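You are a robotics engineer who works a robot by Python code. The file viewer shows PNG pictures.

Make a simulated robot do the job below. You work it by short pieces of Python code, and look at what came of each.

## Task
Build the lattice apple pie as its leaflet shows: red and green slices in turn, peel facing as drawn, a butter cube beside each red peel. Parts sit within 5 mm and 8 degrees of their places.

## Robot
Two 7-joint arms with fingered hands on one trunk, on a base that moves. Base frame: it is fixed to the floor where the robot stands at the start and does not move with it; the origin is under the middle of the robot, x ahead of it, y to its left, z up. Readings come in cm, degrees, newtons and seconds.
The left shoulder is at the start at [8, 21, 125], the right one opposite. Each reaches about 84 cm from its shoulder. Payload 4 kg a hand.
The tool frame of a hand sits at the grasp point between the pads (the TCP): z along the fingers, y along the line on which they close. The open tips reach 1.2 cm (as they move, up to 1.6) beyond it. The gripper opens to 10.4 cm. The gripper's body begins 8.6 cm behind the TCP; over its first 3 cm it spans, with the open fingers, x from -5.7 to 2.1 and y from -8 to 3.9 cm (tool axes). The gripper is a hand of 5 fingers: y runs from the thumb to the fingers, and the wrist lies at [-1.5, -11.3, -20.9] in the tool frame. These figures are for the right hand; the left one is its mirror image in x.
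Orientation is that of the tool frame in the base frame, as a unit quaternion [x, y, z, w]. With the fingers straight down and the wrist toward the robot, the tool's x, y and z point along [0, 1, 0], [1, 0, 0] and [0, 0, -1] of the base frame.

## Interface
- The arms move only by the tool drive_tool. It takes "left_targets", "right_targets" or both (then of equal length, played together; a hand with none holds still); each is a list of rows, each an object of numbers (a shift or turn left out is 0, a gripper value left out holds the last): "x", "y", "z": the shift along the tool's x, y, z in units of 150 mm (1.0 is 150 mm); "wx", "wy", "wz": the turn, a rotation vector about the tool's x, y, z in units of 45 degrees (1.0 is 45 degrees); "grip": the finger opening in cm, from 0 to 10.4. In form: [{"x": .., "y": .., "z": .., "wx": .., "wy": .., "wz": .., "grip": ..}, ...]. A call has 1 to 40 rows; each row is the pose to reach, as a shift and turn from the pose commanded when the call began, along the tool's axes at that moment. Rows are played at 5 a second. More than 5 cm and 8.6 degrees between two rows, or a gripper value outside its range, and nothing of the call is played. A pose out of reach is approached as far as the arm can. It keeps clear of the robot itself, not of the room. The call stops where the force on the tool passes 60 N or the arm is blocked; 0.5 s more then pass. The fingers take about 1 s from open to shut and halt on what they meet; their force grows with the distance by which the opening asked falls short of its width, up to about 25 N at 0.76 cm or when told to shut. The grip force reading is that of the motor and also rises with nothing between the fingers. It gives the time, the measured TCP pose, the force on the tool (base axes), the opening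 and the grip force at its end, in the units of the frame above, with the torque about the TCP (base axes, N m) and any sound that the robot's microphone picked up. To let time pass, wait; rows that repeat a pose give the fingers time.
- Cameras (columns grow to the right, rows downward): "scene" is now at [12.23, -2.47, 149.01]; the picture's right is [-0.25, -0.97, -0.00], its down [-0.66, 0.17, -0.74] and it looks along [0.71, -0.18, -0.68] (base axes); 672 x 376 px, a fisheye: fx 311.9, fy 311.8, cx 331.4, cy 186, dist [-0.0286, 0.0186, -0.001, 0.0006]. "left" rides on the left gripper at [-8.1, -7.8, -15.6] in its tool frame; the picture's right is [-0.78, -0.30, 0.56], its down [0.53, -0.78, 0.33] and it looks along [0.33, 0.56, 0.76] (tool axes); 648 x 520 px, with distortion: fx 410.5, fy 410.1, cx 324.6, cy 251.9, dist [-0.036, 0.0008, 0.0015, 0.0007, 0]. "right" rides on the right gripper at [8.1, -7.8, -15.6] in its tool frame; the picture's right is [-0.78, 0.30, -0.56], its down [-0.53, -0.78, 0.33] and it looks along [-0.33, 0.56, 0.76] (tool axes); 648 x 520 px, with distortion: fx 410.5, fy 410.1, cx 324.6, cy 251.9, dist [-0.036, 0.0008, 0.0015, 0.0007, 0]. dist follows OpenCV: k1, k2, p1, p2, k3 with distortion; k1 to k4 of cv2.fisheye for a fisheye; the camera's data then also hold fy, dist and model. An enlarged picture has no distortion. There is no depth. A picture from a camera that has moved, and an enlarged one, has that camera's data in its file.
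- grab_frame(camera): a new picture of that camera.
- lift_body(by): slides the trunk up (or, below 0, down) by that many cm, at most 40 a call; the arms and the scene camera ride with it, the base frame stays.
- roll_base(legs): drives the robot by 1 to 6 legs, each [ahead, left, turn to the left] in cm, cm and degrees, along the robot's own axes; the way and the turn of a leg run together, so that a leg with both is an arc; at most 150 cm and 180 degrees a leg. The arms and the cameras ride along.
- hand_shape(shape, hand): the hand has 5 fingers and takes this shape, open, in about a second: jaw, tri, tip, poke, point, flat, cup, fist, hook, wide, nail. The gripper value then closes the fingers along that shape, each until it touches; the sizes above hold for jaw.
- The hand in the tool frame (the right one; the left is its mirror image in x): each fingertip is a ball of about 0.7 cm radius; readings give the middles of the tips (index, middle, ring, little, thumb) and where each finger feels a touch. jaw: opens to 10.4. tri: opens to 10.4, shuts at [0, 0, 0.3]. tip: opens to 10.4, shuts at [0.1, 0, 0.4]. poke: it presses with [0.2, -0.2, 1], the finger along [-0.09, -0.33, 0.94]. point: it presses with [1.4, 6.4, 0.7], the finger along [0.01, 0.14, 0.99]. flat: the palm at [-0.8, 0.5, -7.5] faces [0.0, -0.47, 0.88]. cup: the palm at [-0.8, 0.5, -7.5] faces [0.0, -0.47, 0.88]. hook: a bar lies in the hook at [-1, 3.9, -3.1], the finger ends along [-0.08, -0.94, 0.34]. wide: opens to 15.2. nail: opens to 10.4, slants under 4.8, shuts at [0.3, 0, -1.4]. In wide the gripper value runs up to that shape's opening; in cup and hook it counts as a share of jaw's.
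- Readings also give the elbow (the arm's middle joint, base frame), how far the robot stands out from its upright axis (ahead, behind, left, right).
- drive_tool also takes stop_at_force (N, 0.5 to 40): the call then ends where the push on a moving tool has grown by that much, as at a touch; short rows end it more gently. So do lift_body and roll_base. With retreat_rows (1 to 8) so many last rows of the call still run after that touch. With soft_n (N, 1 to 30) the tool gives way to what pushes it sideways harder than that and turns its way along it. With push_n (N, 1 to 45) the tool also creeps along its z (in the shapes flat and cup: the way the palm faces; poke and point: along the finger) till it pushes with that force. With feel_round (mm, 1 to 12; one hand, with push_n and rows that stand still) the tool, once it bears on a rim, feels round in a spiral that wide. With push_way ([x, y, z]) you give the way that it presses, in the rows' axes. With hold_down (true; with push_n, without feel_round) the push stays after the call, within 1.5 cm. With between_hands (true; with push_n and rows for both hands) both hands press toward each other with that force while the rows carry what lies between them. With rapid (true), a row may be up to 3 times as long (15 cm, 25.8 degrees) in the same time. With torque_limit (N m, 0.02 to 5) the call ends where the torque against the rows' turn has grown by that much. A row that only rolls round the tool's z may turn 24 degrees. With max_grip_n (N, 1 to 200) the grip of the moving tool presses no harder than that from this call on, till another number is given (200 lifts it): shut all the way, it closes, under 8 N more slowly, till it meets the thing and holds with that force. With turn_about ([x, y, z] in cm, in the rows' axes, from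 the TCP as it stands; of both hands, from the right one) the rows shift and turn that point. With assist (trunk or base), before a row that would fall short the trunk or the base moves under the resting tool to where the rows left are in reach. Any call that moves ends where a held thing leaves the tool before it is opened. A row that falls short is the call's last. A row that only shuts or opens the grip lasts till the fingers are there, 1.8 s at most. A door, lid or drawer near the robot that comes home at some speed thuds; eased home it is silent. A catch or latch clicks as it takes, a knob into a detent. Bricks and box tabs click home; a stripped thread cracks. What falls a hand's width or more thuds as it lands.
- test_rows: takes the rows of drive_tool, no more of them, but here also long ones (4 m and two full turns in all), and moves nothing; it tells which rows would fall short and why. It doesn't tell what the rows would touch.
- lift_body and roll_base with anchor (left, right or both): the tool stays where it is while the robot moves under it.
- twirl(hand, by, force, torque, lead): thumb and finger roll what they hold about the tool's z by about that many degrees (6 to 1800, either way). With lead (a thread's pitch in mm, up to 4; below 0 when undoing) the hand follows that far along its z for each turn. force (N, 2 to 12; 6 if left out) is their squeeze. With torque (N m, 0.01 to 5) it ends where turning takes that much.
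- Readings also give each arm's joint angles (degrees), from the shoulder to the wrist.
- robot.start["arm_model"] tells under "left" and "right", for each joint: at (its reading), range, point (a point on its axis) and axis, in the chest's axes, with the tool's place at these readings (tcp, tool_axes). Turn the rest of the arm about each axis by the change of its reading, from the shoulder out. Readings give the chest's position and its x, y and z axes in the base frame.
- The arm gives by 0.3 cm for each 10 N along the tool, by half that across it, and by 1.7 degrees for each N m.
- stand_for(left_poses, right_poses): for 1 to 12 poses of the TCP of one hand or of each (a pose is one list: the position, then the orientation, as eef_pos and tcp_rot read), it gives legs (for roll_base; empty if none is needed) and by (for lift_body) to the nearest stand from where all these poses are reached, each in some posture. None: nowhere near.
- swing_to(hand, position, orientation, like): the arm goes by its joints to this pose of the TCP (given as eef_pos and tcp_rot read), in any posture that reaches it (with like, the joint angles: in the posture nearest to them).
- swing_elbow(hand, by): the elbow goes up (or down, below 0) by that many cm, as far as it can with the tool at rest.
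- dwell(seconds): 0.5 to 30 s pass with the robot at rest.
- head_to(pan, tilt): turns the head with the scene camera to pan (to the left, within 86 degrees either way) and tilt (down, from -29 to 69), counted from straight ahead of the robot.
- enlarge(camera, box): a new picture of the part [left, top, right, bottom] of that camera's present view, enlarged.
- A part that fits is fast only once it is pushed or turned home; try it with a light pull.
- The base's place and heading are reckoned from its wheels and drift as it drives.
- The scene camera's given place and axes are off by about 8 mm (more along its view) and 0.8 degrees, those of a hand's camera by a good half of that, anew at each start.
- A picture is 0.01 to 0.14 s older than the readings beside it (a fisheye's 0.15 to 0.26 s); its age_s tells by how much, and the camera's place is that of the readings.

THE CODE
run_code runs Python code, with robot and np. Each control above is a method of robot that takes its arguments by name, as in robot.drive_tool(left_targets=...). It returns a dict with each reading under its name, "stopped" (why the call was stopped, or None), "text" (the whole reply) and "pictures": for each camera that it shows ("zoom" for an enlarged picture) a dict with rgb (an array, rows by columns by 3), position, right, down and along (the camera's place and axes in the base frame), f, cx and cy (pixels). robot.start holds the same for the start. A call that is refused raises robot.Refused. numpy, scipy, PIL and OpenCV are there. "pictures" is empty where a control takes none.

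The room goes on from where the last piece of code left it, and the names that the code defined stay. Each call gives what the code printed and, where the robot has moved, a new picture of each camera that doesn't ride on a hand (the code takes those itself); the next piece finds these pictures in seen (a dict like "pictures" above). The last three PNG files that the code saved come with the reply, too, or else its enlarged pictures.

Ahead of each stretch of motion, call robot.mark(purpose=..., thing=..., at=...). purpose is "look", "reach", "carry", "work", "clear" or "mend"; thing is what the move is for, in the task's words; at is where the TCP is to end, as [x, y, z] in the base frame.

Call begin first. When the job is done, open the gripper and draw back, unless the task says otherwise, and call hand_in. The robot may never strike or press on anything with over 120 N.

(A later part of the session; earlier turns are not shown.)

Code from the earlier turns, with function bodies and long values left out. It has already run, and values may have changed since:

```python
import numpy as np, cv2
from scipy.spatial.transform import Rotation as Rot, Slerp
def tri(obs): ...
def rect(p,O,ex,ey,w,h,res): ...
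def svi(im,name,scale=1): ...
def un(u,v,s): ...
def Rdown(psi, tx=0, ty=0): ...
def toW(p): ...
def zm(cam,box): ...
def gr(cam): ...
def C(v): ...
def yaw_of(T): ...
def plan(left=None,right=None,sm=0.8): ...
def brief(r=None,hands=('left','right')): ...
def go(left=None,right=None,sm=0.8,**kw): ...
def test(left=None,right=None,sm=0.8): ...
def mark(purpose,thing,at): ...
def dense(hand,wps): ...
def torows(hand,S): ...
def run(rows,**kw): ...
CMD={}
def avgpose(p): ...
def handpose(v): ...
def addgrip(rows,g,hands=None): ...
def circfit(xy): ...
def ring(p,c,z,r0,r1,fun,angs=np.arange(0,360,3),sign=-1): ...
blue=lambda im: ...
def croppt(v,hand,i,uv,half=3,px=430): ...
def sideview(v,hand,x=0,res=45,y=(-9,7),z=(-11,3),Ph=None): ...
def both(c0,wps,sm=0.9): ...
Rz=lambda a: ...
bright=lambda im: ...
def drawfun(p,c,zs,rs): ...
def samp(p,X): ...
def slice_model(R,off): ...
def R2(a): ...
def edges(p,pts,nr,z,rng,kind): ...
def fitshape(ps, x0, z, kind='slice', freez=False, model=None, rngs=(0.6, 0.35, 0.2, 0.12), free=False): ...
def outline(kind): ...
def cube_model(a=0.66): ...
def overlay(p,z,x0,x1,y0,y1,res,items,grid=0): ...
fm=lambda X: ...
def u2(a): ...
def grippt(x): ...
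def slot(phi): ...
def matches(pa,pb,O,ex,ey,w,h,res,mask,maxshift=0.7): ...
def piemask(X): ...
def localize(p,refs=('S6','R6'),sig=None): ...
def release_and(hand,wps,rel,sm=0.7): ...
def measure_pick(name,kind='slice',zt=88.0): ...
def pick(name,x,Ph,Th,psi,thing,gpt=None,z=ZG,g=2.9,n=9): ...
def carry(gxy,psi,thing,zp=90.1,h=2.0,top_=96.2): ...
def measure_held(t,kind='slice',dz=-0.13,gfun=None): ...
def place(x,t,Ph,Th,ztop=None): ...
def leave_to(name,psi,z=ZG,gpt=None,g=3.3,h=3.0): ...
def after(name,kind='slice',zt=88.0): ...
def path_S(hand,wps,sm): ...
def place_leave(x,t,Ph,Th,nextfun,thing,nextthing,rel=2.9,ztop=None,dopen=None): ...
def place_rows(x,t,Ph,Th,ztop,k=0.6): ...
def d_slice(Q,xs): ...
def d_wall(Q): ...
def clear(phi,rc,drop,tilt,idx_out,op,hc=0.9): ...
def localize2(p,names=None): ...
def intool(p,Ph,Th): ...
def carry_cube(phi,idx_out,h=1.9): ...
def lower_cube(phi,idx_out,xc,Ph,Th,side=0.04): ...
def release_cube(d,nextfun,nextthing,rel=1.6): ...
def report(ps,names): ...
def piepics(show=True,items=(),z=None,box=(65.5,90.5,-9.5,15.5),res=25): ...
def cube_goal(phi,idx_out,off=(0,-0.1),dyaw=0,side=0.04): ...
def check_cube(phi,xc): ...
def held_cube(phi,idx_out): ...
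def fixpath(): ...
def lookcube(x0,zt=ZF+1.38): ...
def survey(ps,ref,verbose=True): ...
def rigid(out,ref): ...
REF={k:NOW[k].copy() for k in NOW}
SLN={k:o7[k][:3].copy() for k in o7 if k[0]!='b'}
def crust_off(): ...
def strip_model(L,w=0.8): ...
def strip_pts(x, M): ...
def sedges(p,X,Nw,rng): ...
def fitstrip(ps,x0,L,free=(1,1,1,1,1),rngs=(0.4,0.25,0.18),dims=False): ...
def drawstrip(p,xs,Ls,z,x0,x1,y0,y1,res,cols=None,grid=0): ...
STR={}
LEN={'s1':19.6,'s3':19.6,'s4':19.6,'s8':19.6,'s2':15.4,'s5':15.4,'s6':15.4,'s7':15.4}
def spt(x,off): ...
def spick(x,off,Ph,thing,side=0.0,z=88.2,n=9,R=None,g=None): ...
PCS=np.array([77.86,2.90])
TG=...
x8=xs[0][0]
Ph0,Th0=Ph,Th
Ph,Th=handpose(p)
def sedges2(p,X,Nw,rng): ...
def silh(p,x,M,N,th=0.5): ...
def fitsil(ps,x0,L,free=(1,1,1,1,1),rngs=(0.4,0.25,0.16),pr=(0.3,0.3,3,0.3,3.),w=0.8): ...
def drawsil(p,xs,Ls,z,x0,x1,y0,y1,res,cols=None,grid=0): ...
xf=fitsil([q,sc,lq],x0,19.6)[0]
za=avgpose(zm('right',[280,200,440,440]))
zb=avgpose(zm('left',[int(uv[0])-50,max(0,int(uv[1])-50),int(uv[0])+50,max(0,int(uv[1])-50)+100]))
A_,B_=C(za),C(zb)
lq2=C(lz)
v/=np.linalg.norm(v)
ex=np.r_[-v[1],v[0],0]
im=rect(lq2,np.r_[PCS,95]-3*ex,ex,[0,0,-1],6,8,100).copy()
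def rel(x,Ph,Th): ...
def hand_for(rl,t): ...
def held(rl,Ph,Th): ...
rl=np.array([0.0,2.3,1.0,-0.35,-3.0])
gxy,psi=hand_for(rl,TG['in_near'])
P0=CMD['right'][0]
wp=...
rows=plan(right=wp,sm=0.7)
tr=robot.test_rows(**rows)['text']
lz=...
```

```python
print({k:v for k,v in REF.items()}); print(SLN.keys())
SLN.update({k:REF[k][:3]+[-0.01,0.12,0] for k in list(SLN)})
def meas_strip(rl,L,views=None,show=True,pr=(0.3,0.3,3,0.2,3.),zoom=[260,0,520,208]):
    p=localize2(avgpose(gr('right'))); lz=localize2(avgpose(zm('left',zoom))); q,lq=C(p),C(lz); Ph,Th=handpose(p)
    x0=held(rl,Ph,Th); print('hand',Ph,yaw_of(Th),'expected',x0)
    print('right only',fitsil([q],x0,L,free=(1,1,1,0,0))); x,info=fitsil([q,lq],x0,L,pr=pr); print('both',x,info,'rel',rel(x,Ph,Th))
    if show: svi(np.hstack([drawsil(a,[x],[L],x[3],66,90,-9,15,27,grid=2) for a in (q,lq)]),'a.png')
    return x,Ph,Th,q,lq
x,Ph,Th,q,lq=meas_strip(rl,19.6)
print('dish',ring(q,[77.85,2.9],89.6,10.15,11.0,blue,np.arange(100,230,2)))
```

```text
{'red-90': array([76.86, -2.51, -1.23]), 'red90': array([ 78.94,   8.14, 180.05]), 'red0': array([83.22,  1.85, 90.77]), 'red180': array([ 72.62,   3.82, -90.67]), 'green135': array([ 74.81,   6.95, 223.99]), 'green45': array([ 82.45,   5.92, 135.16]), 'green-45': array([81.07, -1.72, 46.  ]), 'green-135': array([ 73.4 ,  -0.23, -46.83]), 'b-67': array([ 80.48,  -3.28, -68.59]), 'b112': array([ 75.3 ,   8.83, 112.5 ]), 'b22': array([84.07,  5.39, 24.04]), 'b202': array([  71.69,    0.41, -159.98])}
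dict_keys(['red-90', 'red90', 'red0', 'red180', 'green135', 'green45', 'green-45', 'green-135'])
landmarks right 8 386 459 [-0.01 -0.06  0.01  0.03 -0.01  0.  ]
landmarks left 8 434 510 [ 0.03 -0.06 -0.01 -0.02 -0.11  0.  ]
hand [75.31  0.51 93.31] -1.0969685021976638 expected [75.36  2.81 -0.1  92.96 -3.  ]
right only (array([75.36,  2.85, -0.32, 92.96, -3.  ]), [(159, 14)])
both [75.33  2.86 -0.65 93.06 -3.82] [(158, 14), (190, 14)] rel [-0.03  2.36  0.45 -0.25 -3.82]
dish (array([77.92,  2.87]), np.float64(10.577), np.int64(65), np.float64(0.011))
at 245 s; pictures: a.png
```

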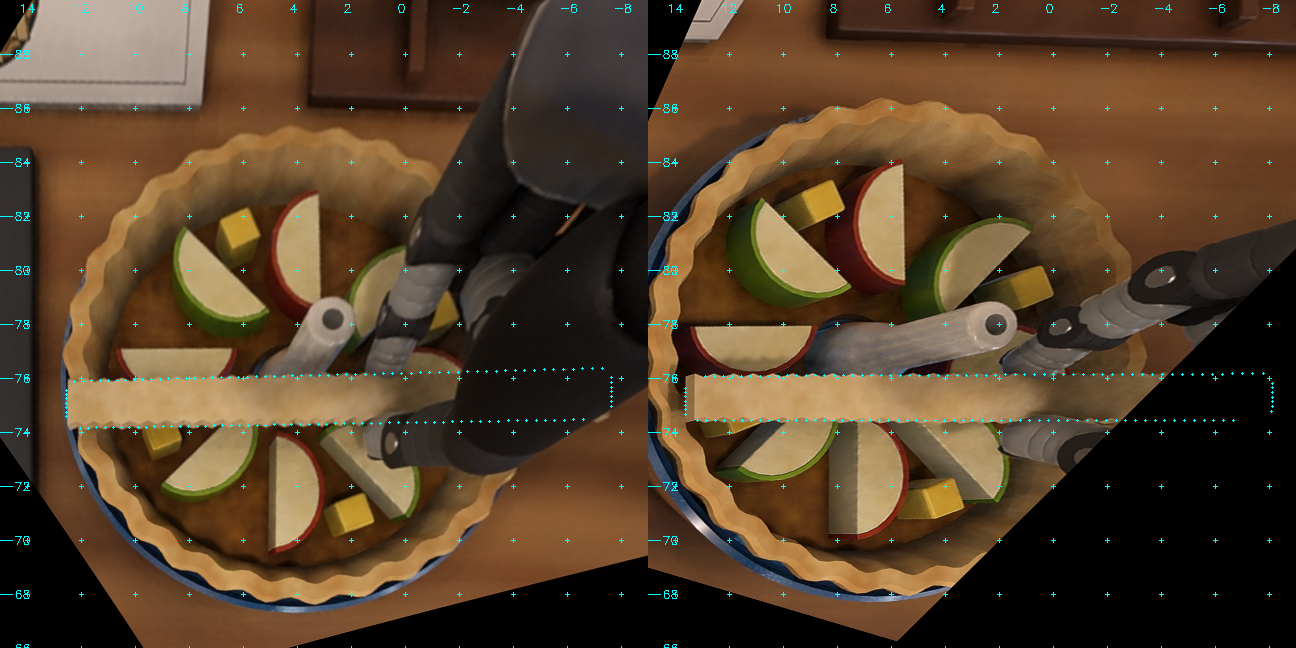

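```python
def Rstrip(x): return Rot.from_euler('z',x[2],degrees=True).as_matrix()@Rot.from_euler('x',x[4],degrees=True).as_matrix()
def splace(x,t,Ph,Th,ztop,thing,slope=0.0,rel=2.5,dxy=(0,0)):
    xt=np.r_[t[:2]+dxy,t[2],ztop,slope]; dR=Rstrip(xt)@Rstrip(x).T
    Pt=xt[[0,1,3]]+dR@(Ph-x[[0,1,3]]); Tt=dR@CMD['right'][1]
    zc=0.6*Ph[2]+0.4*CMD['right'][0][2]; CMD['right']=(np.r_[Ph[:2],zc],CMD['right'][1]); print('hand to',Pt)
    S=[(P,T,None) for P,T,_ in path_S('right',[dict(p=Pt+[0,0,0.9],R=Tt,v=0.9,w=3),dict(p=Pt,v=0.7)],0.6)]
    rows=torows('right',S+[S[-1]]); rows[-1]['grip']=rel
    mark('carry',thing,Pt); return run({'right_targets':rows})
def check_strips(names,zoom=[260,0,520,208],scene=False,show=True):
    ps=[C(localize2(avgpose(gr('right')))),C(localize2(avgpose(zm('left',zoom))))] if not scene else [C(localize2(zm('scene',[230,238,340,352]))),C(localize2(avgpose(zm('left',zoom))))]
    xs=[];Ls=[]
    for n in names:
        t=TG[n]; L=19.6 if n.startswith('in') else 15.4; z=91.08 if t[2]==0 else 91.58
        x_,info=fitsil(ps,np.r_[t,z,0],L,pr=(0.4,0.4,3,0.1,1.)); print(n,'error',x_[:3]-t,'z,slope',x_[3:],info); xs.append(x_); Ls.append(L)
    if show: svi(np.hstack([drawsil(a,xs,Ls,xs[-1][3],66,90,-9,15,27,grid=2) for a in ps]),'a.png')
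    return xs,ps
splace(x,TG['in_near'],Ph,Th,91.08+0.17,'long pastry strip',slope=-1.0)
xs,ps=check_strips(['in_near'])
```

```text
hand to [75.47  0.53 91.39]
t 247.9 stopped: None []
right [75.47  0.35 91.29] yaw -0.3 z-axis [0.  2.5] F [-0.6 -0.9  1.4] open 2.48 grip 0.0 q [28.2, 42.4, -93.0, 113.3, 8.0, -94.3, 74.6] elbow [ 60. -30. 103.]
   tips [[-0.03, 2.0, 0.4], [-0.97, -0.41, -4.71], [-0.04, -2.06, 0.36]] {}
   meas-cmd [ 0.   -0.19 -0.1 ] [-0.34 -0.01  0.01]
landmarks right 7 360 433 [-0.04  0.    0.05  0.05 -0.01 -0.06]
landmarks left 8 427 506 [ 0.04 -0.06 -0.01 -0.01 -0.1  -0.02]
in_near error [-0.01 -0.01 -1.59] z,slope [91.29 -1.11] [(176, 14), (210, 14)]
at 248 s; pictures: scene, a.png
```

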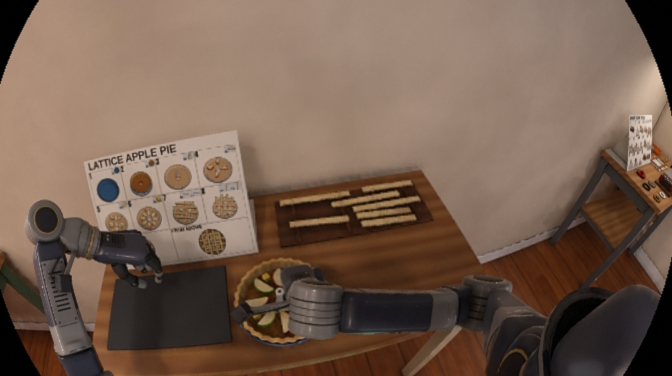

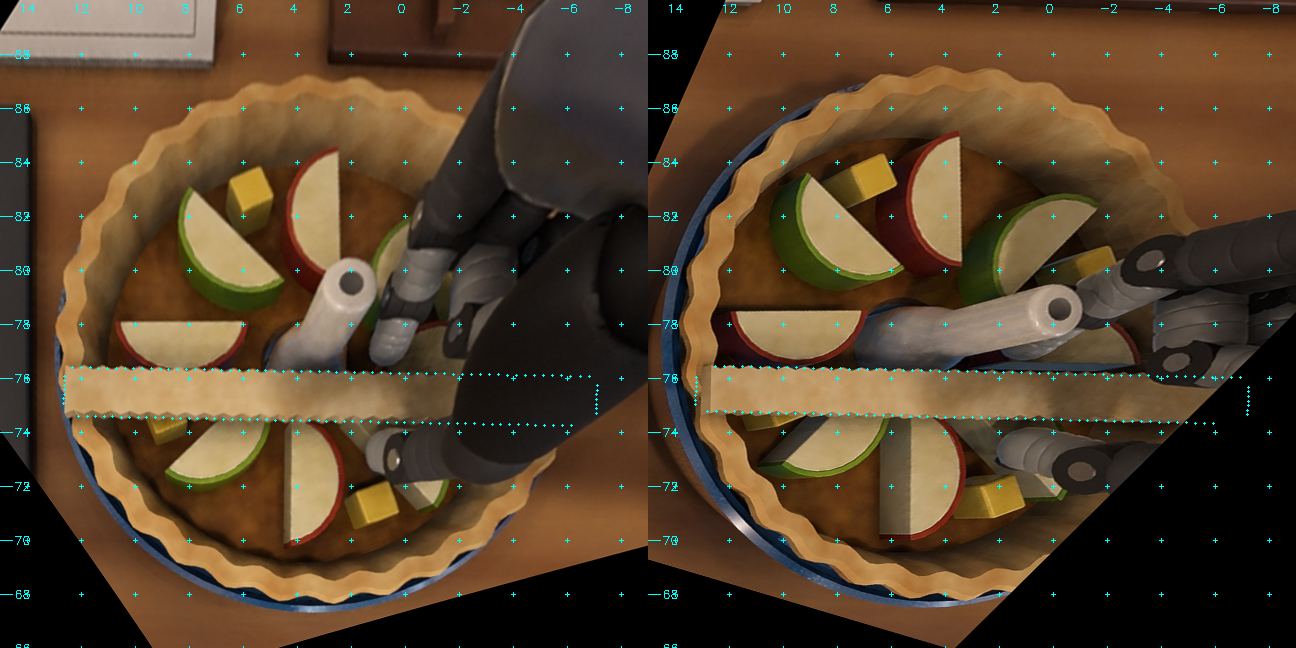

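```python
la=avgpose(zm('left',[340,0,460,96])); lb=avgpose(zm('left',[370,110,470,190])); ra=avgpose(zm('right',[250,200,420,400]))
svi(la['rgb'],'a.png',1.5); svi(lb['rgb'],'b.png',1.5); svi(ra['rgb'],'c.png',1.5)
print(la['r']['right_force'],lb['r']['right_force'],ra['r']['right_force'],ra['r'].get('right_touch'))
```

```text
[-0.9, -0.6, 1.4] [-0.9, -0.6, 1.4] [-0.9, -0.6, 1.4] None
at 248 s; pictures: a.png, b.png, c.png
```

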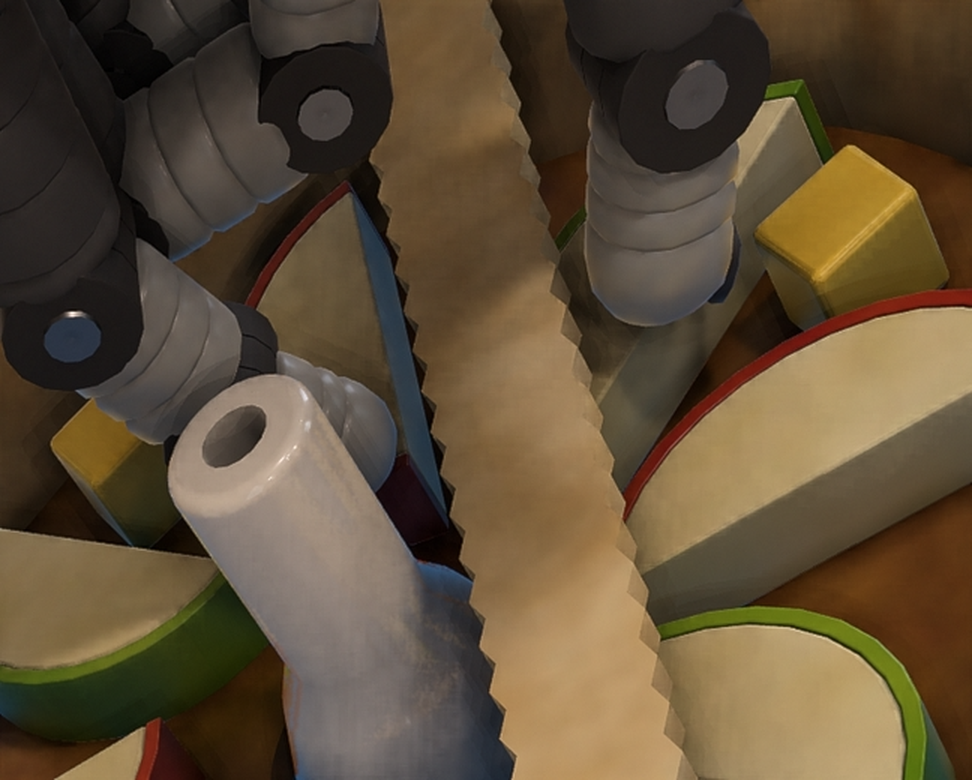

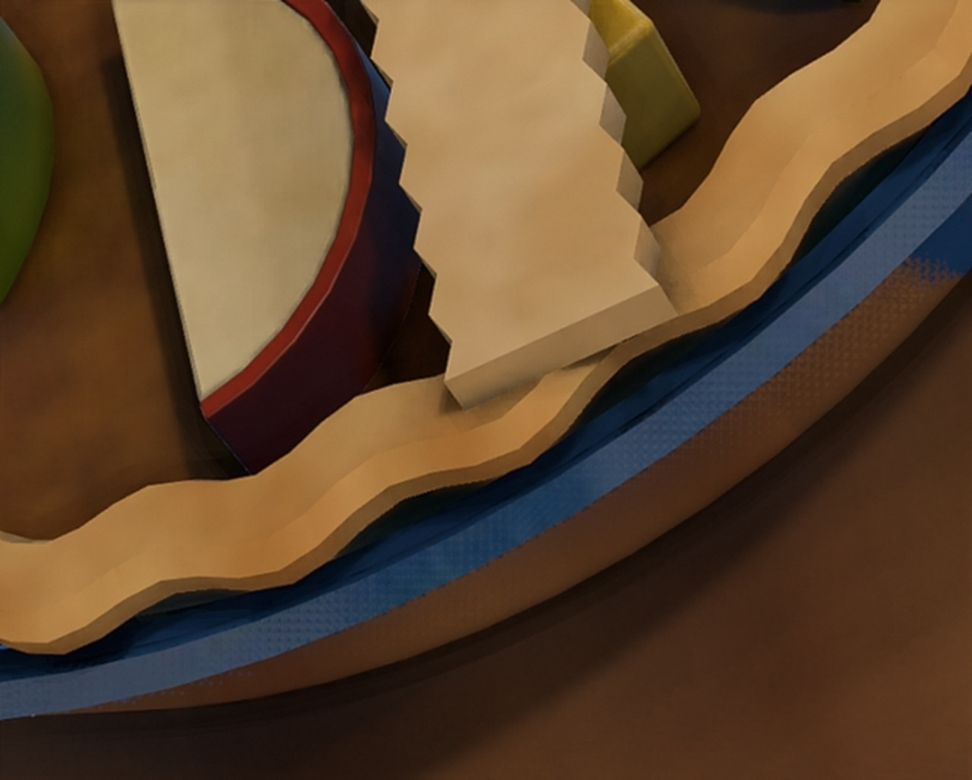

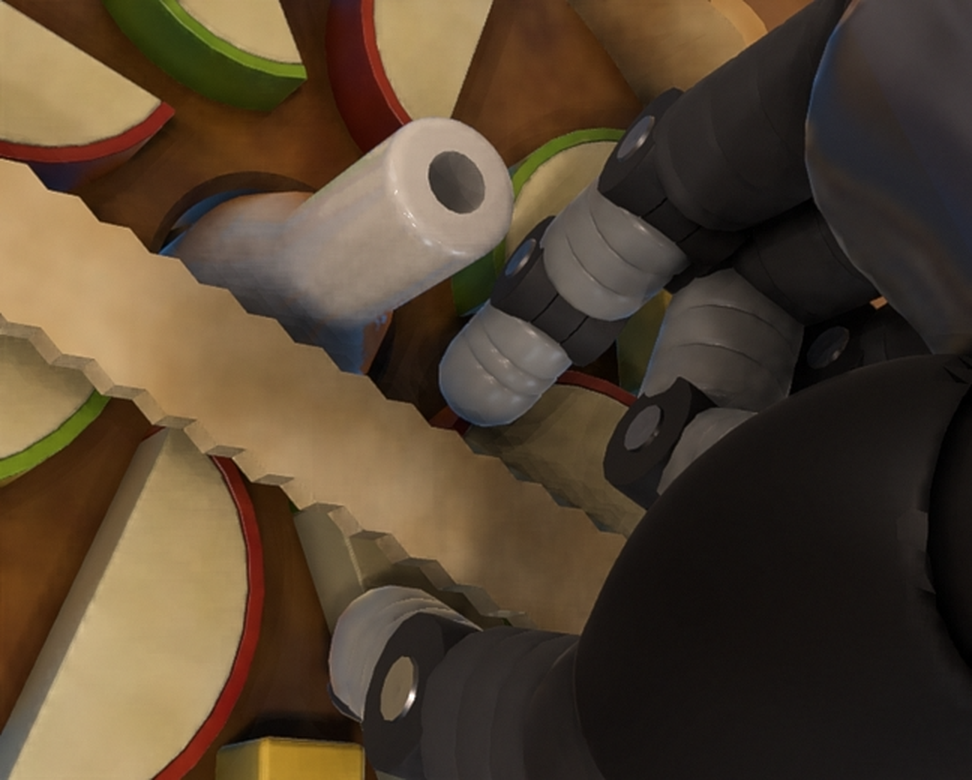

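```python
def sleave_to(name,off,thing,g=2.6,side=0.0,h=2.8,top_=95.6,z=88.2,R=None,dodge=(0,0),go_=True):
    x=STR[name]; P0,T0=CMD['right']; y0=yaw_of(T0); gp=np.r_[spt(x,off)+side*u2(x[2]),z]; R=Rdown(x[2]) if R is None else R
    d=gp[:2]-P0[:2]; L=np.linalg.norm(d); u=d/L; dy=x[2]-y0
    wp=[dict(p=P0+[0,0,1.8],v=1.4),dict(p=np.r_[P0[:2]+dodge,top_-0.6],R=Rdown(y0+0.02*dy),v=2.2),dict(p=np.r_[P0[:2]+dodge+u*3,top_],R=Rdown(y0+0.12*dy),v=2.8),dict(p=np.r_[P0[:2]+0.5*d,top_],R=Rdown(y0+0.55*dy),g=g),dict(p=gp+np.r_[-u*0.8,h+1.4],R=R),dict(p=gp+[0,0,h],v=1.6)]
    rows=plan(right=wp,sm=0.7); tr=robot.test_rows(**rows)['text']; print(len(rows['right_targets']),tr[:300])
    if not tr.startswith('every') or not go_: return None
    mark('reach',thing,gp); return run(rows)
def meas_rack(names,box=None):
    p=avgpose(gr('right')); q=C(p); Ph,Th=handpose(p); print('hand',Ph,yaw_of(Th))
    xs=[]
    for k in names:
        x_,info=fitstrip([q],STR[k],LEN[k],free=(1,1,1,0,0)); print(k,x_,'was',STR[k],info); xs.append(x_)
    c=STR[names[0]]; svi(p['rgb'],'a.png',1.3); svi(drawstrip(q,xs,[LEN[k] for k in names],87.95,c[0]-6,c[0]+6,c[1]-12,c[1]+12,45,grid=2),'b.png')
    return xs,Ph,Th
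if sleave_to('s1',-2.3,'long pastry strip',g=3.0,dodge=np.array([0,-0.5])):
    xs,Ph,Th=meas_rack(['s1','s3'])
```

```text
15 every row is in reach
right fingertips at the last pose, as now bent (base frame): [[96.2, -54.2, 90.6], [93.6, -53.9, 95.7], [92.7, -55.2, 96.5], [92.1, -56.3, 97.2], [92.5, -52.4, 90.7]]
t 251.2 stopped: None []
right [107.68 -13.08  90.78] yaw -2.9 z-axis [ 0.1 -0.3] F [-0.72 -0.62  0.  ] open 2.79 grip 0.1 q [14.0, 66.1, -65.2, 42.3, 36.9, -54.8, 32.7] elbow [ 69. -27. 112.]
   tips [[-0.04, 2.19, 0.35], [-0.97, -0.41, -4.71], [-0.01, -2.24, 0.32]] {}
   meas-cmd [ 0.22 -0.04 -0.22] [-0.32 -0.06 -0.11]
hand [107.68 -13.1   90.88] -2.850518015899858
s1 [107.63 -10.76  -2.63  87.94  -0.31] was [107.57 -10.74  -2.81  87.94  -0.31] [(176, 14)]
s3 [103.86 -24.57  -0.07  87.98  -0.  ] was [103.79 -24.48  -0.15  87.98  -0.  ] [(220, 23)]
at 251 s; pictures: scene, a.png, b.png
```

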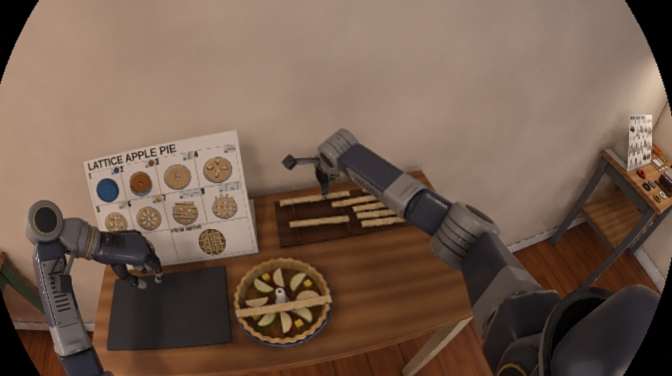

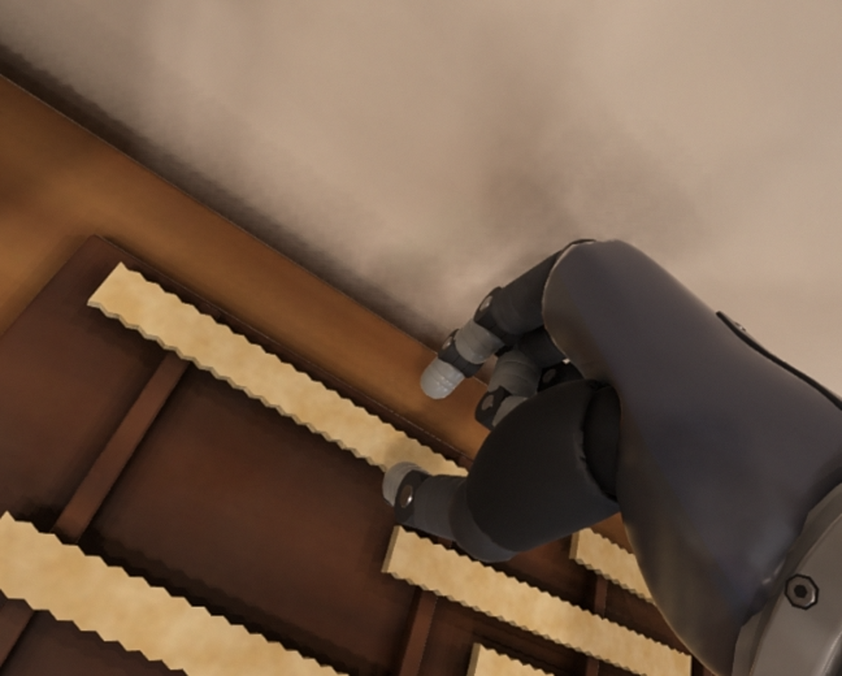

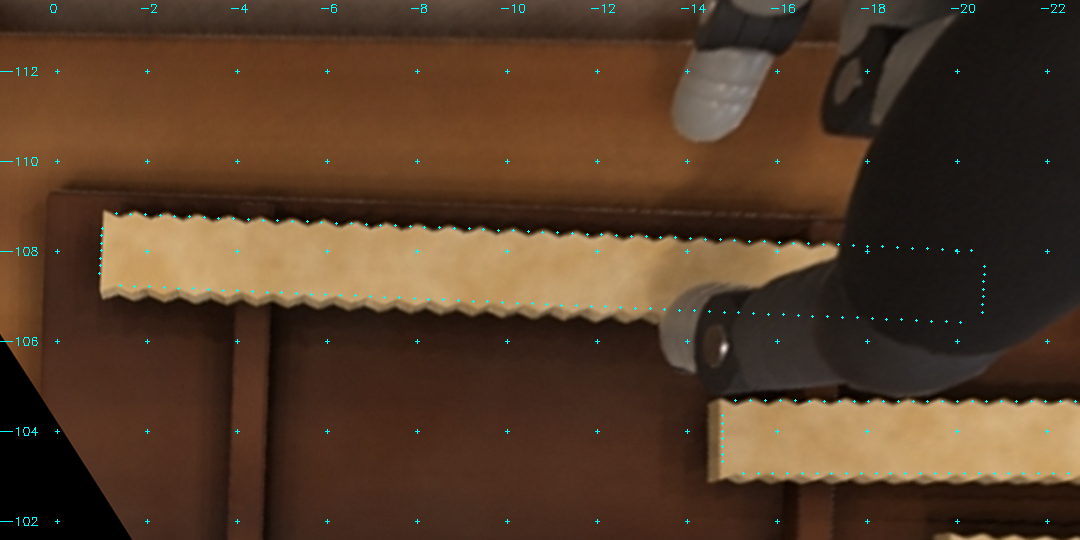

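```python
xs1,ps=check_strips(['in_near'],scene=True)
STR['s1']=xs[0]
ok=spick(STR['s1'],-2.3,Ph,'long pastry strip',side=0.03,n=12)
p=avgpose(gr('right')); q=C(p); Ph0,Th0=handpose(p); xg=fitstrip([q],STR['s1'],19.6,free=(1,1,1,0,0))[0]; rl=rel(xg,Ph0,Th0); print(Ph0,xg,rl); svi(p['rgb'],'b.png',1.3)
```

```text
landmarks scene 8 443 517 [-0.07  0.01  0.05  0.03 -0.01 -0.02]
landmarks left 8 437 513 [ 0.04 -0.05  0.01 -0.01 -0.1   0.01]
in_near error [ 0.02  0.01 -1.35] z,slope [91.2 -0.6] [(234, 28), (226, 14)]
t 254.1 stopped: None []
right [107.43 -13.09  88.27] yaw -3.0 z-axis [ 0.1 -0.2] F [0.47 0.95 0.  ] open 1.28 grip 12.0 q [13.1, 63.9, -65.4, 39.9, 35.5, -51.5, 32.9] elbow [ 69. -27. 111.]
   tips [[0.13, 1.08, 0.4], [-0.92, -0.26, -5.38], [-0.04, -1.48, 0.23]] {'right_touch': [[0.16, 0.69, 0.38], None, None, None, [-0.03, -1.05, 0.31]]}
   meas-cmd [-0.13 -0.03  0.07] [-0.23 -0.12 -0.35]
PICK OK
[107.44 -13.09  88.25] [107.46 -10.76  -1.73  87.94  -0.31] [-0.1   2.33  1.2  -0.3  -0.31]
at 254 s; pictures: scene, a.png, b.png
```

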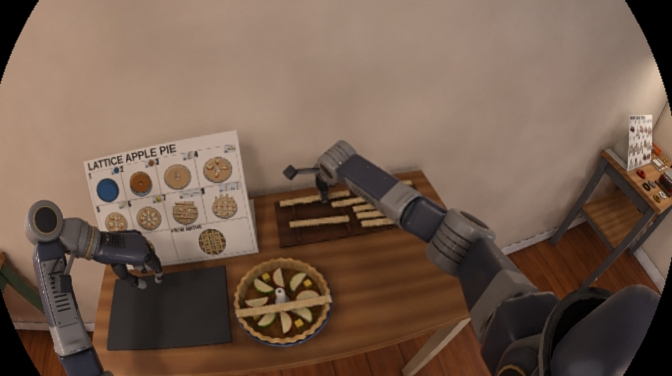

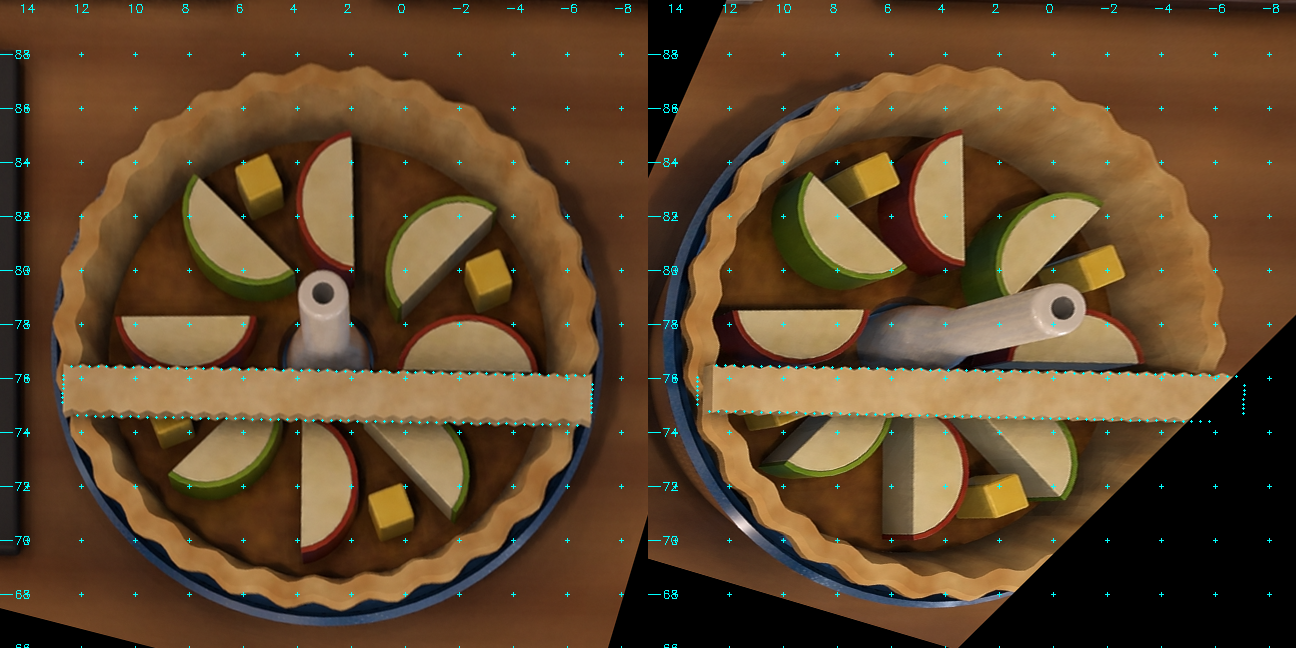

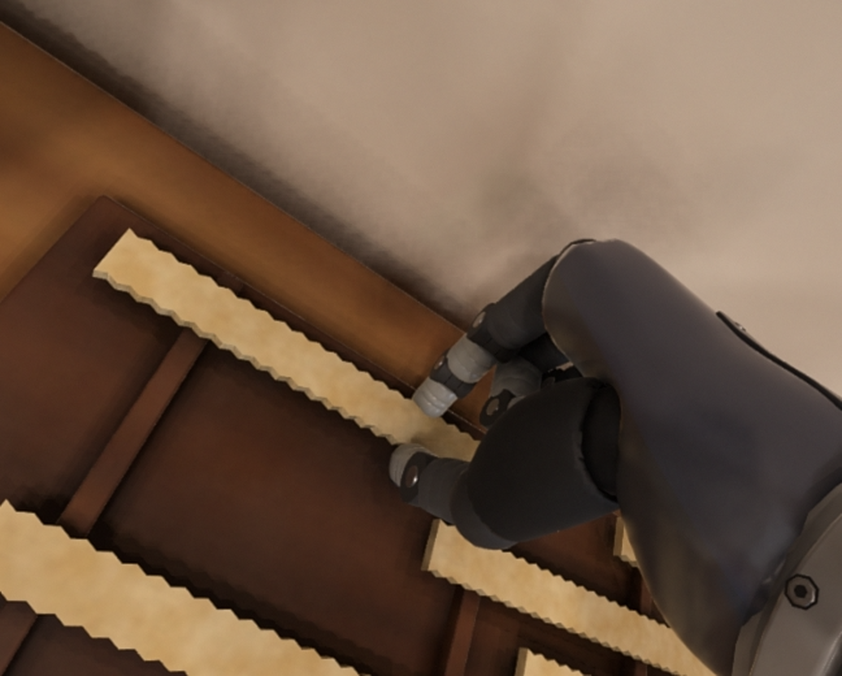

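```python
def scarry(rl,t,thing,via,zh=93.3,top_=95.8,dodge=(0,0),R=None,zend=91.45):
    gxy,psi=hand_for(rl,t); P0,T0=CMD['right']; y0=yaw_of(T0); R=Rdown(psi) if R is None else R
    wp=[dict(d=[0,0,2.0],v=1.4)]+[dict(p=np.array(v[:3]),R=Rdown(y0+v[3]*(psi-y0)),v=3.3) for v in via]+[dict(p=np.r_[gxy+dodge,top_],R=R,v=2.6),dict(p=np.r_[gxy+dodge,zh],v=1.5)]
    rows=plan(right=wp,sm=0.7); tr=robot.test_rows(**rows)['text']; print(len(rows['right_targets']),tr[:200])
    if not tr.startswith('every'): return None
    mark('carry',thing,np.r_[gxy,zend]); return run(rows)
rl[4]=-2.0
if scarry(rl,TG['in_far'],'long pastry strip',[(104,-12.3,93.5,0.1),(96,-9,95.5,0.5),(84,-1.3,95.8,1)],dodge=np.array([0.1,-0.2])):
    x,Ph,Th,q,lq=meas_strip(rl,19.6)
```

```text
16 every row is in reach
right fingertips at the last pose, as now bent (base frame): [[75.5, -30.8, 92.8], [73.7, -31.1, 98.5], [72.7, -32.4, 99.3], [72.2, -33.4, 99.9], [73.0, -29.8, 93.0]]
t 257.7 stopped: None []
right [80.44  0.3  93.26] yaw -1.3 z-axis [ 0.  -0.2] F [ 0.43 -0.25  0.5 ] open 1.13 grip 12.1 q [21.4, 49.0, -83.3, 105.5, 14.7, -94.6, 70.7] elbow [ 63. -29. 105.]
   tips [[0.13, 1.08, 0.4], [-0.83, -0.22, -5.77], [-0.01, -1.48, 0.31]] {'right_touch': [[0.15, 0.7, 0.29], None, None, None, [-0.04, -0.91, 0.28]]}
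   meas-cmd [ 0.02 -0.06 -0.04] [-0.16 -0.03 -0.13]
landmarks right 8 321 419 [ 0.02 -0.09 -0.09  0.01  0.01  0.05]
landmarks left 8 315 423 [ 0.04 -0.07 -0.02 -0.03 -0.1  -0.  ]
hand [80.44  0.36 93.33] -1.2469988977225102 expected [80.4   2.69 -0.05 93.02 -2.  ]
right only (array([80.28,  2.6 ,  1.23, 93.02, -2.  ]), [(157, 14)])
both [80.3   2.66  0.73 92.99 -3.47] [(159, 14), (207, 28)] rel [-0.19  2.29  1.98 -0.34 -3.47]
at 258 s; pictures: scene, a.png
```

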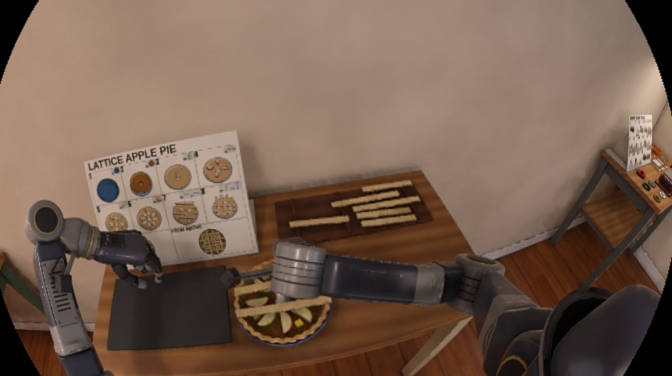

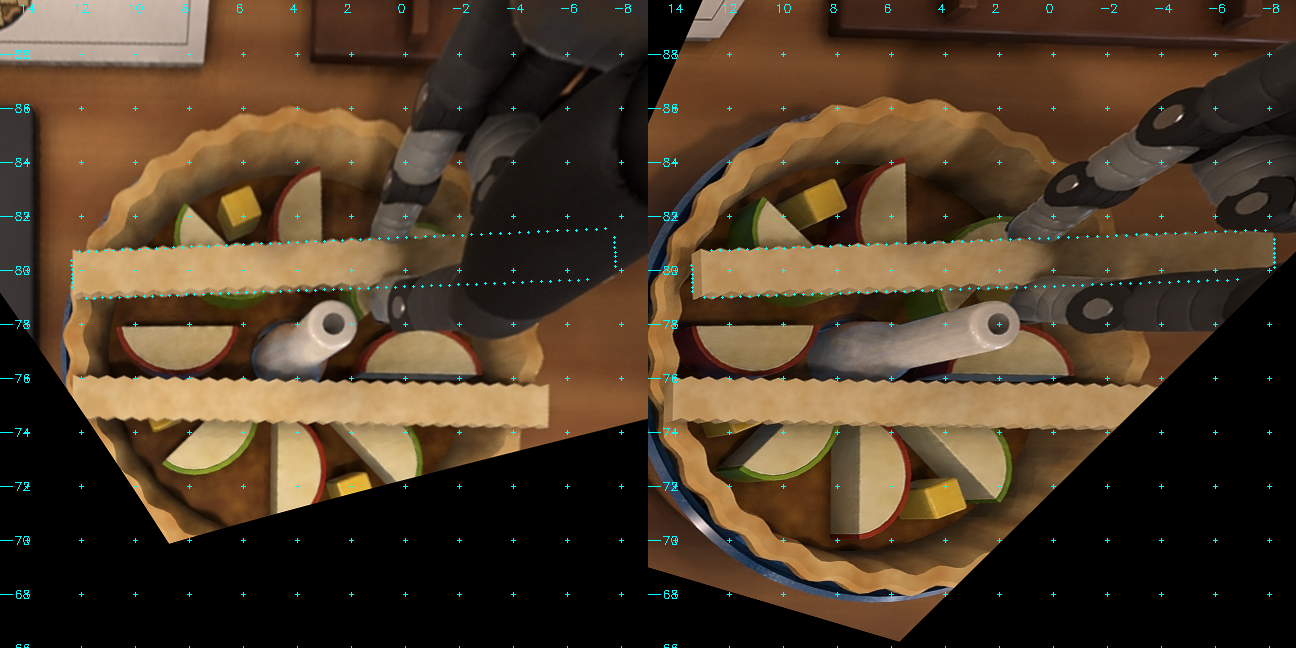

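```python
splace(x,TG['in_far']+[0,0,0.6],Ph,Th,91.32,'long pastry strip',slope=-0.8,dxy=(0,0.03))
xs,ps=check_strips(['in_near','in_far'])
```

```text
hand to [80.4   0.62 91.55]
t 260.2 stopped: None []
right [80.34  0.48 91.47] yaw -1.3 z-axis [-0.   2.4] F [-0.41 -0.06 -0.9 ] open 2.74 grip 0.0 q [24.4, 45.9, -85.7, 105.3, 12.6, -90.1, 71.2] elbow [ 62. -30. 104.]
   tips [[-0.02, 2.06, 0.33], [-0.88, -0.38, -4.88], [0.01, -2.0, 0.28]] {}
   meas-cmd [-0.06 -0.14 -0.08] [-0.28  0.01  0.  ]
landmarks right 7 327 390 [-0.04  0.04 -0.06  0.02  0.05  0.05]
landmarks left 8 332 426 [ 0.04 -0.06 -0.02 -0.01 -0.1   0.01]
in_near error [ 0.03  0.02 -1.29] z,slope [91.14 -0.39] [(234, 27), (228, 14)]
in_far error [-0.08  0.06 -0.42] z,slope [91.12 -0.67] [(166, 14), (229, 28)]
at 260 s; pictures: scene, a.png
```

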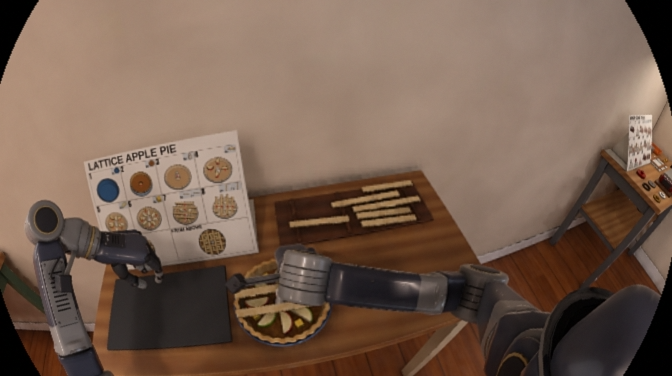

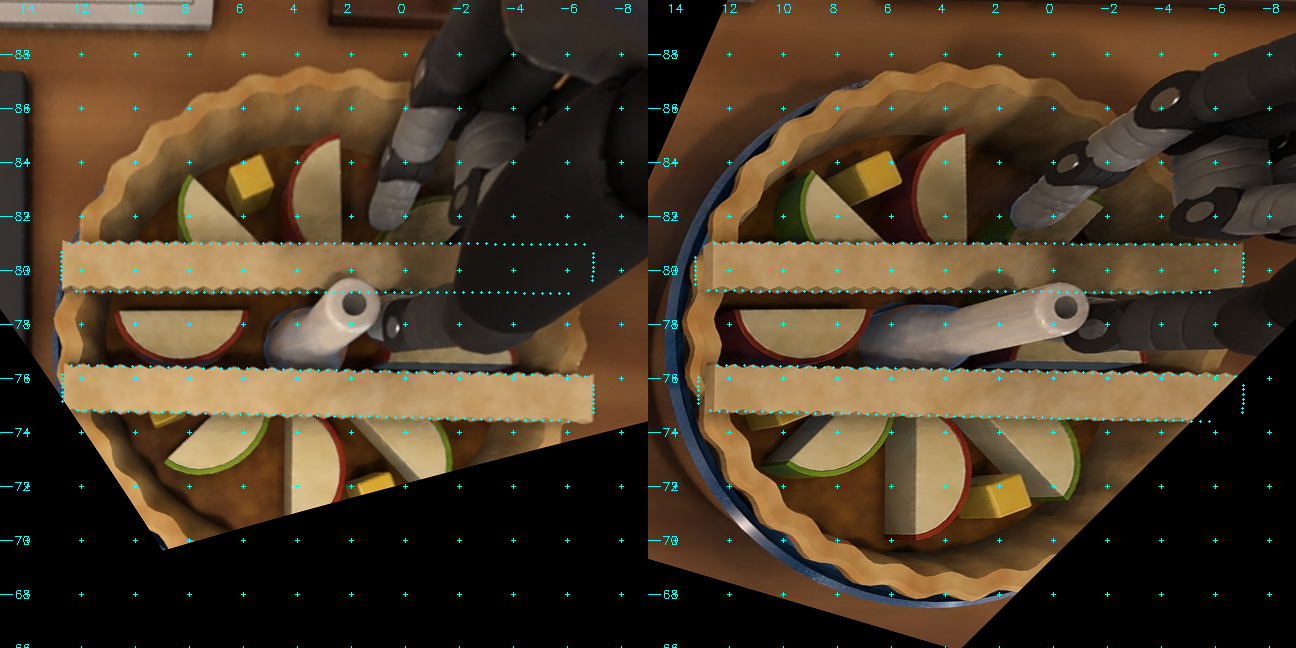

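```python
STR['s7']=np.array([98.95,-10.06,-5.9,87.94,-0.26])
if sleave_to('s7',0.0,'short pastry strip',g=2.9,dodge=np.array([0.2,-0.5]),top_=95.2):
    xs,Ph,Th=meas_rack(['s7'])
```

```text
11 every row is in reach
right fingertips at the last pose, as now bent (base frame): [[89.2, -48.1, 90.6], [86.7, -47.7, 95.9], [85.7, -49.0, 96.8], [85.0, -50.0, 97.3], [85.7, -46.2, 90.7]]
t 263.0 stopped: None []
right [ 98.82 -10.09  90.94] yaw -6.1 z-axis [-0.  -0.4] F [ 0.14 -0.59  0.3 ] open 2.98 grip 0.1 q [23.7, 58.2, -72.4, 70.9, 26.1, -69.2, 50.7] elbow [ 65. -31. 109.]
   tips [[-0.02, 2.07, 0.43], [-0.79, -0.34, -4.77], [0.01, -2.2, 0.34]] {}
   meas-cmd [-0.13 -0.03 -0.06] [-0.41  0.02 -0.16]
hand [ 98.79 -10.11  90.95] -6.070232842213954
s7 [98.91 -9.97 -5.65 87.94 -0.26] was [ 98.95 -10.06  -5.9   87.94  -0.26] [(128, 14)]
at 263 s; pictures: scene, a.png, b.png
```

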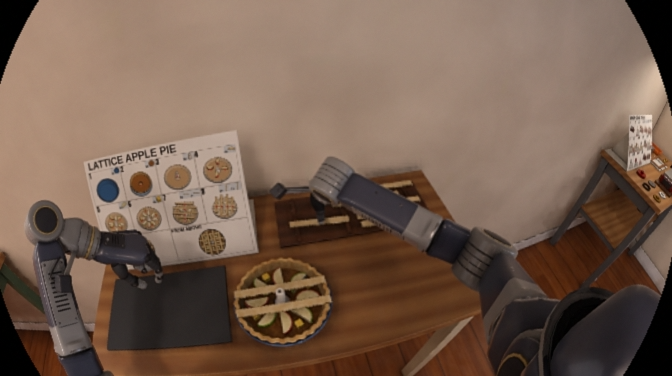

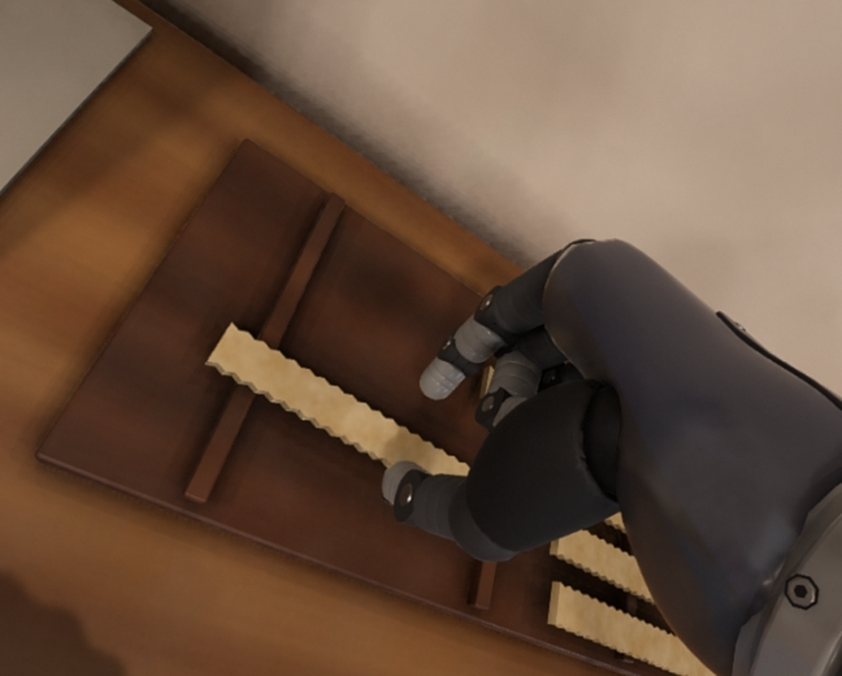

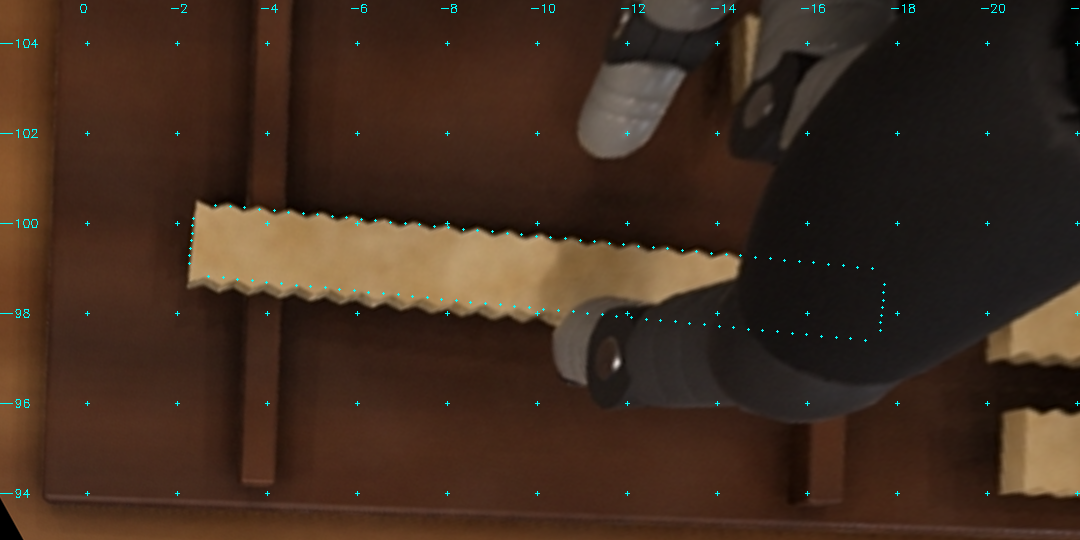

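```python
def grabrel(name):
    p=avgpose(gr('right')); q=C(p); Ph0,Th0=handpose(p); xg,info=fitstrip([q],STR[name],LEN[name],free=(1,1,1,0,0)); rl=rel(xg,Ph0,Th0); print('hand',Ph0,'strip',xg,info,'rel',rl); svi(p['rgb'],'b.png',1.3); return rl
STR['s7']=xs[0]
ok=spick(STR['s7'],0.0,Ph,'short pastry strip',side=0.1,n=10)
rl=grabrel('s7')
if ok and scarry(rl,TG['out_near']+[0,0,0.6],'short pastry strip',[(95.5,-8.8,93.5,0.1),(87,-4.2,96,0.6),(75,1.6,96.2,1)],top_=96.0):
    x,Ph,Th,q,lq=meas_strip(rl,15.4,zoom=[290,0,550,208])
```

```text
t 265.8 stopped: None []
right [ 98.96 -10.07  88.05] yaw -5.5 z-axis [-0.1 -0.3] F [0.52 0.32 0.9 ] open 1.58 grip 10.2 q [23.1, 55.7, -73.1, 67.6, 24.3, -65.0, 50.4] elbow [ 65. -30. 108.]
   tips [[0.09, 1.53, 0.43], [-0.79, -0.44, -5.16], [-0.05, -1.27, 0.23]] {'right_touch': [[0.04, 0.97, 0.33], None, None, None, [-0.01, -0.63, 0.35]]}
   meas-cmd [-0.06 -0.08 -0.15] [-0.34  0.11  0.16]
PICK OK
hand [ 98.95 -10.02  88.06] strip [99.16 -9.98 -5.57 87.94 -0.26] [(115, 14)] rel [ 0.21  0.06 -0.06 -0.12 -0.26]
16 every row is in reach
right fingertips at the last pose, as now bent (base frame): [[68.2, -25.0, 92.8], [66.1, -25.1, 98.4], [65.2, -26.6, 99.2], [64.7, -27.5, 99.7], [65.6, -24.0, 93.0]]
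t 269.5 stopped: None []
right [70.92  2.9  93.16] yaw 0.6 z-axis [ 0.3 -0.2] F [0.48 0.41 1.  ] open 1.55 grip 10.5 q [15.5, 43.8, -90.9, 116.7, 7.6, -106.6, 81.1] elbow [ 63. -26. 104.]
   tips [[0.0, 1.4, 0.31], [-0.82, -0.3, -5.98], [-0.05, -1.27, 0.23]] {'right_touch': [[0.02, 1.06, 0.4], None, None, None, [-0.02, -0.63, 0.26]]}
   meas-cmd [-0.11  0.06 -0.14] [-0.19 -0.29 -0.08]
landmarks right 7 212 320 [ 0.01 -0.02  0.08  0.04  0.   -0.04]
landmarks left 8 341 430 [ 0.06 -0.07  0.02 -0.01 -0.08  0.01]
hand [71.05  2.93 93.12] 0.5434582473301678 expected [71.25  2.99  0.49 93.   -0.26]
right only (array([71.25,  2.92,  0.55, 93.  , -0.26]), [(104, 14)])
both [71.18  2.95  1.03 93.14  0.28] [(104, 14), (119, 14)] rel [0.13 0.02 0.49 0.02 0.28]
at 269 s; pictures: scene, b.png, a.png
```

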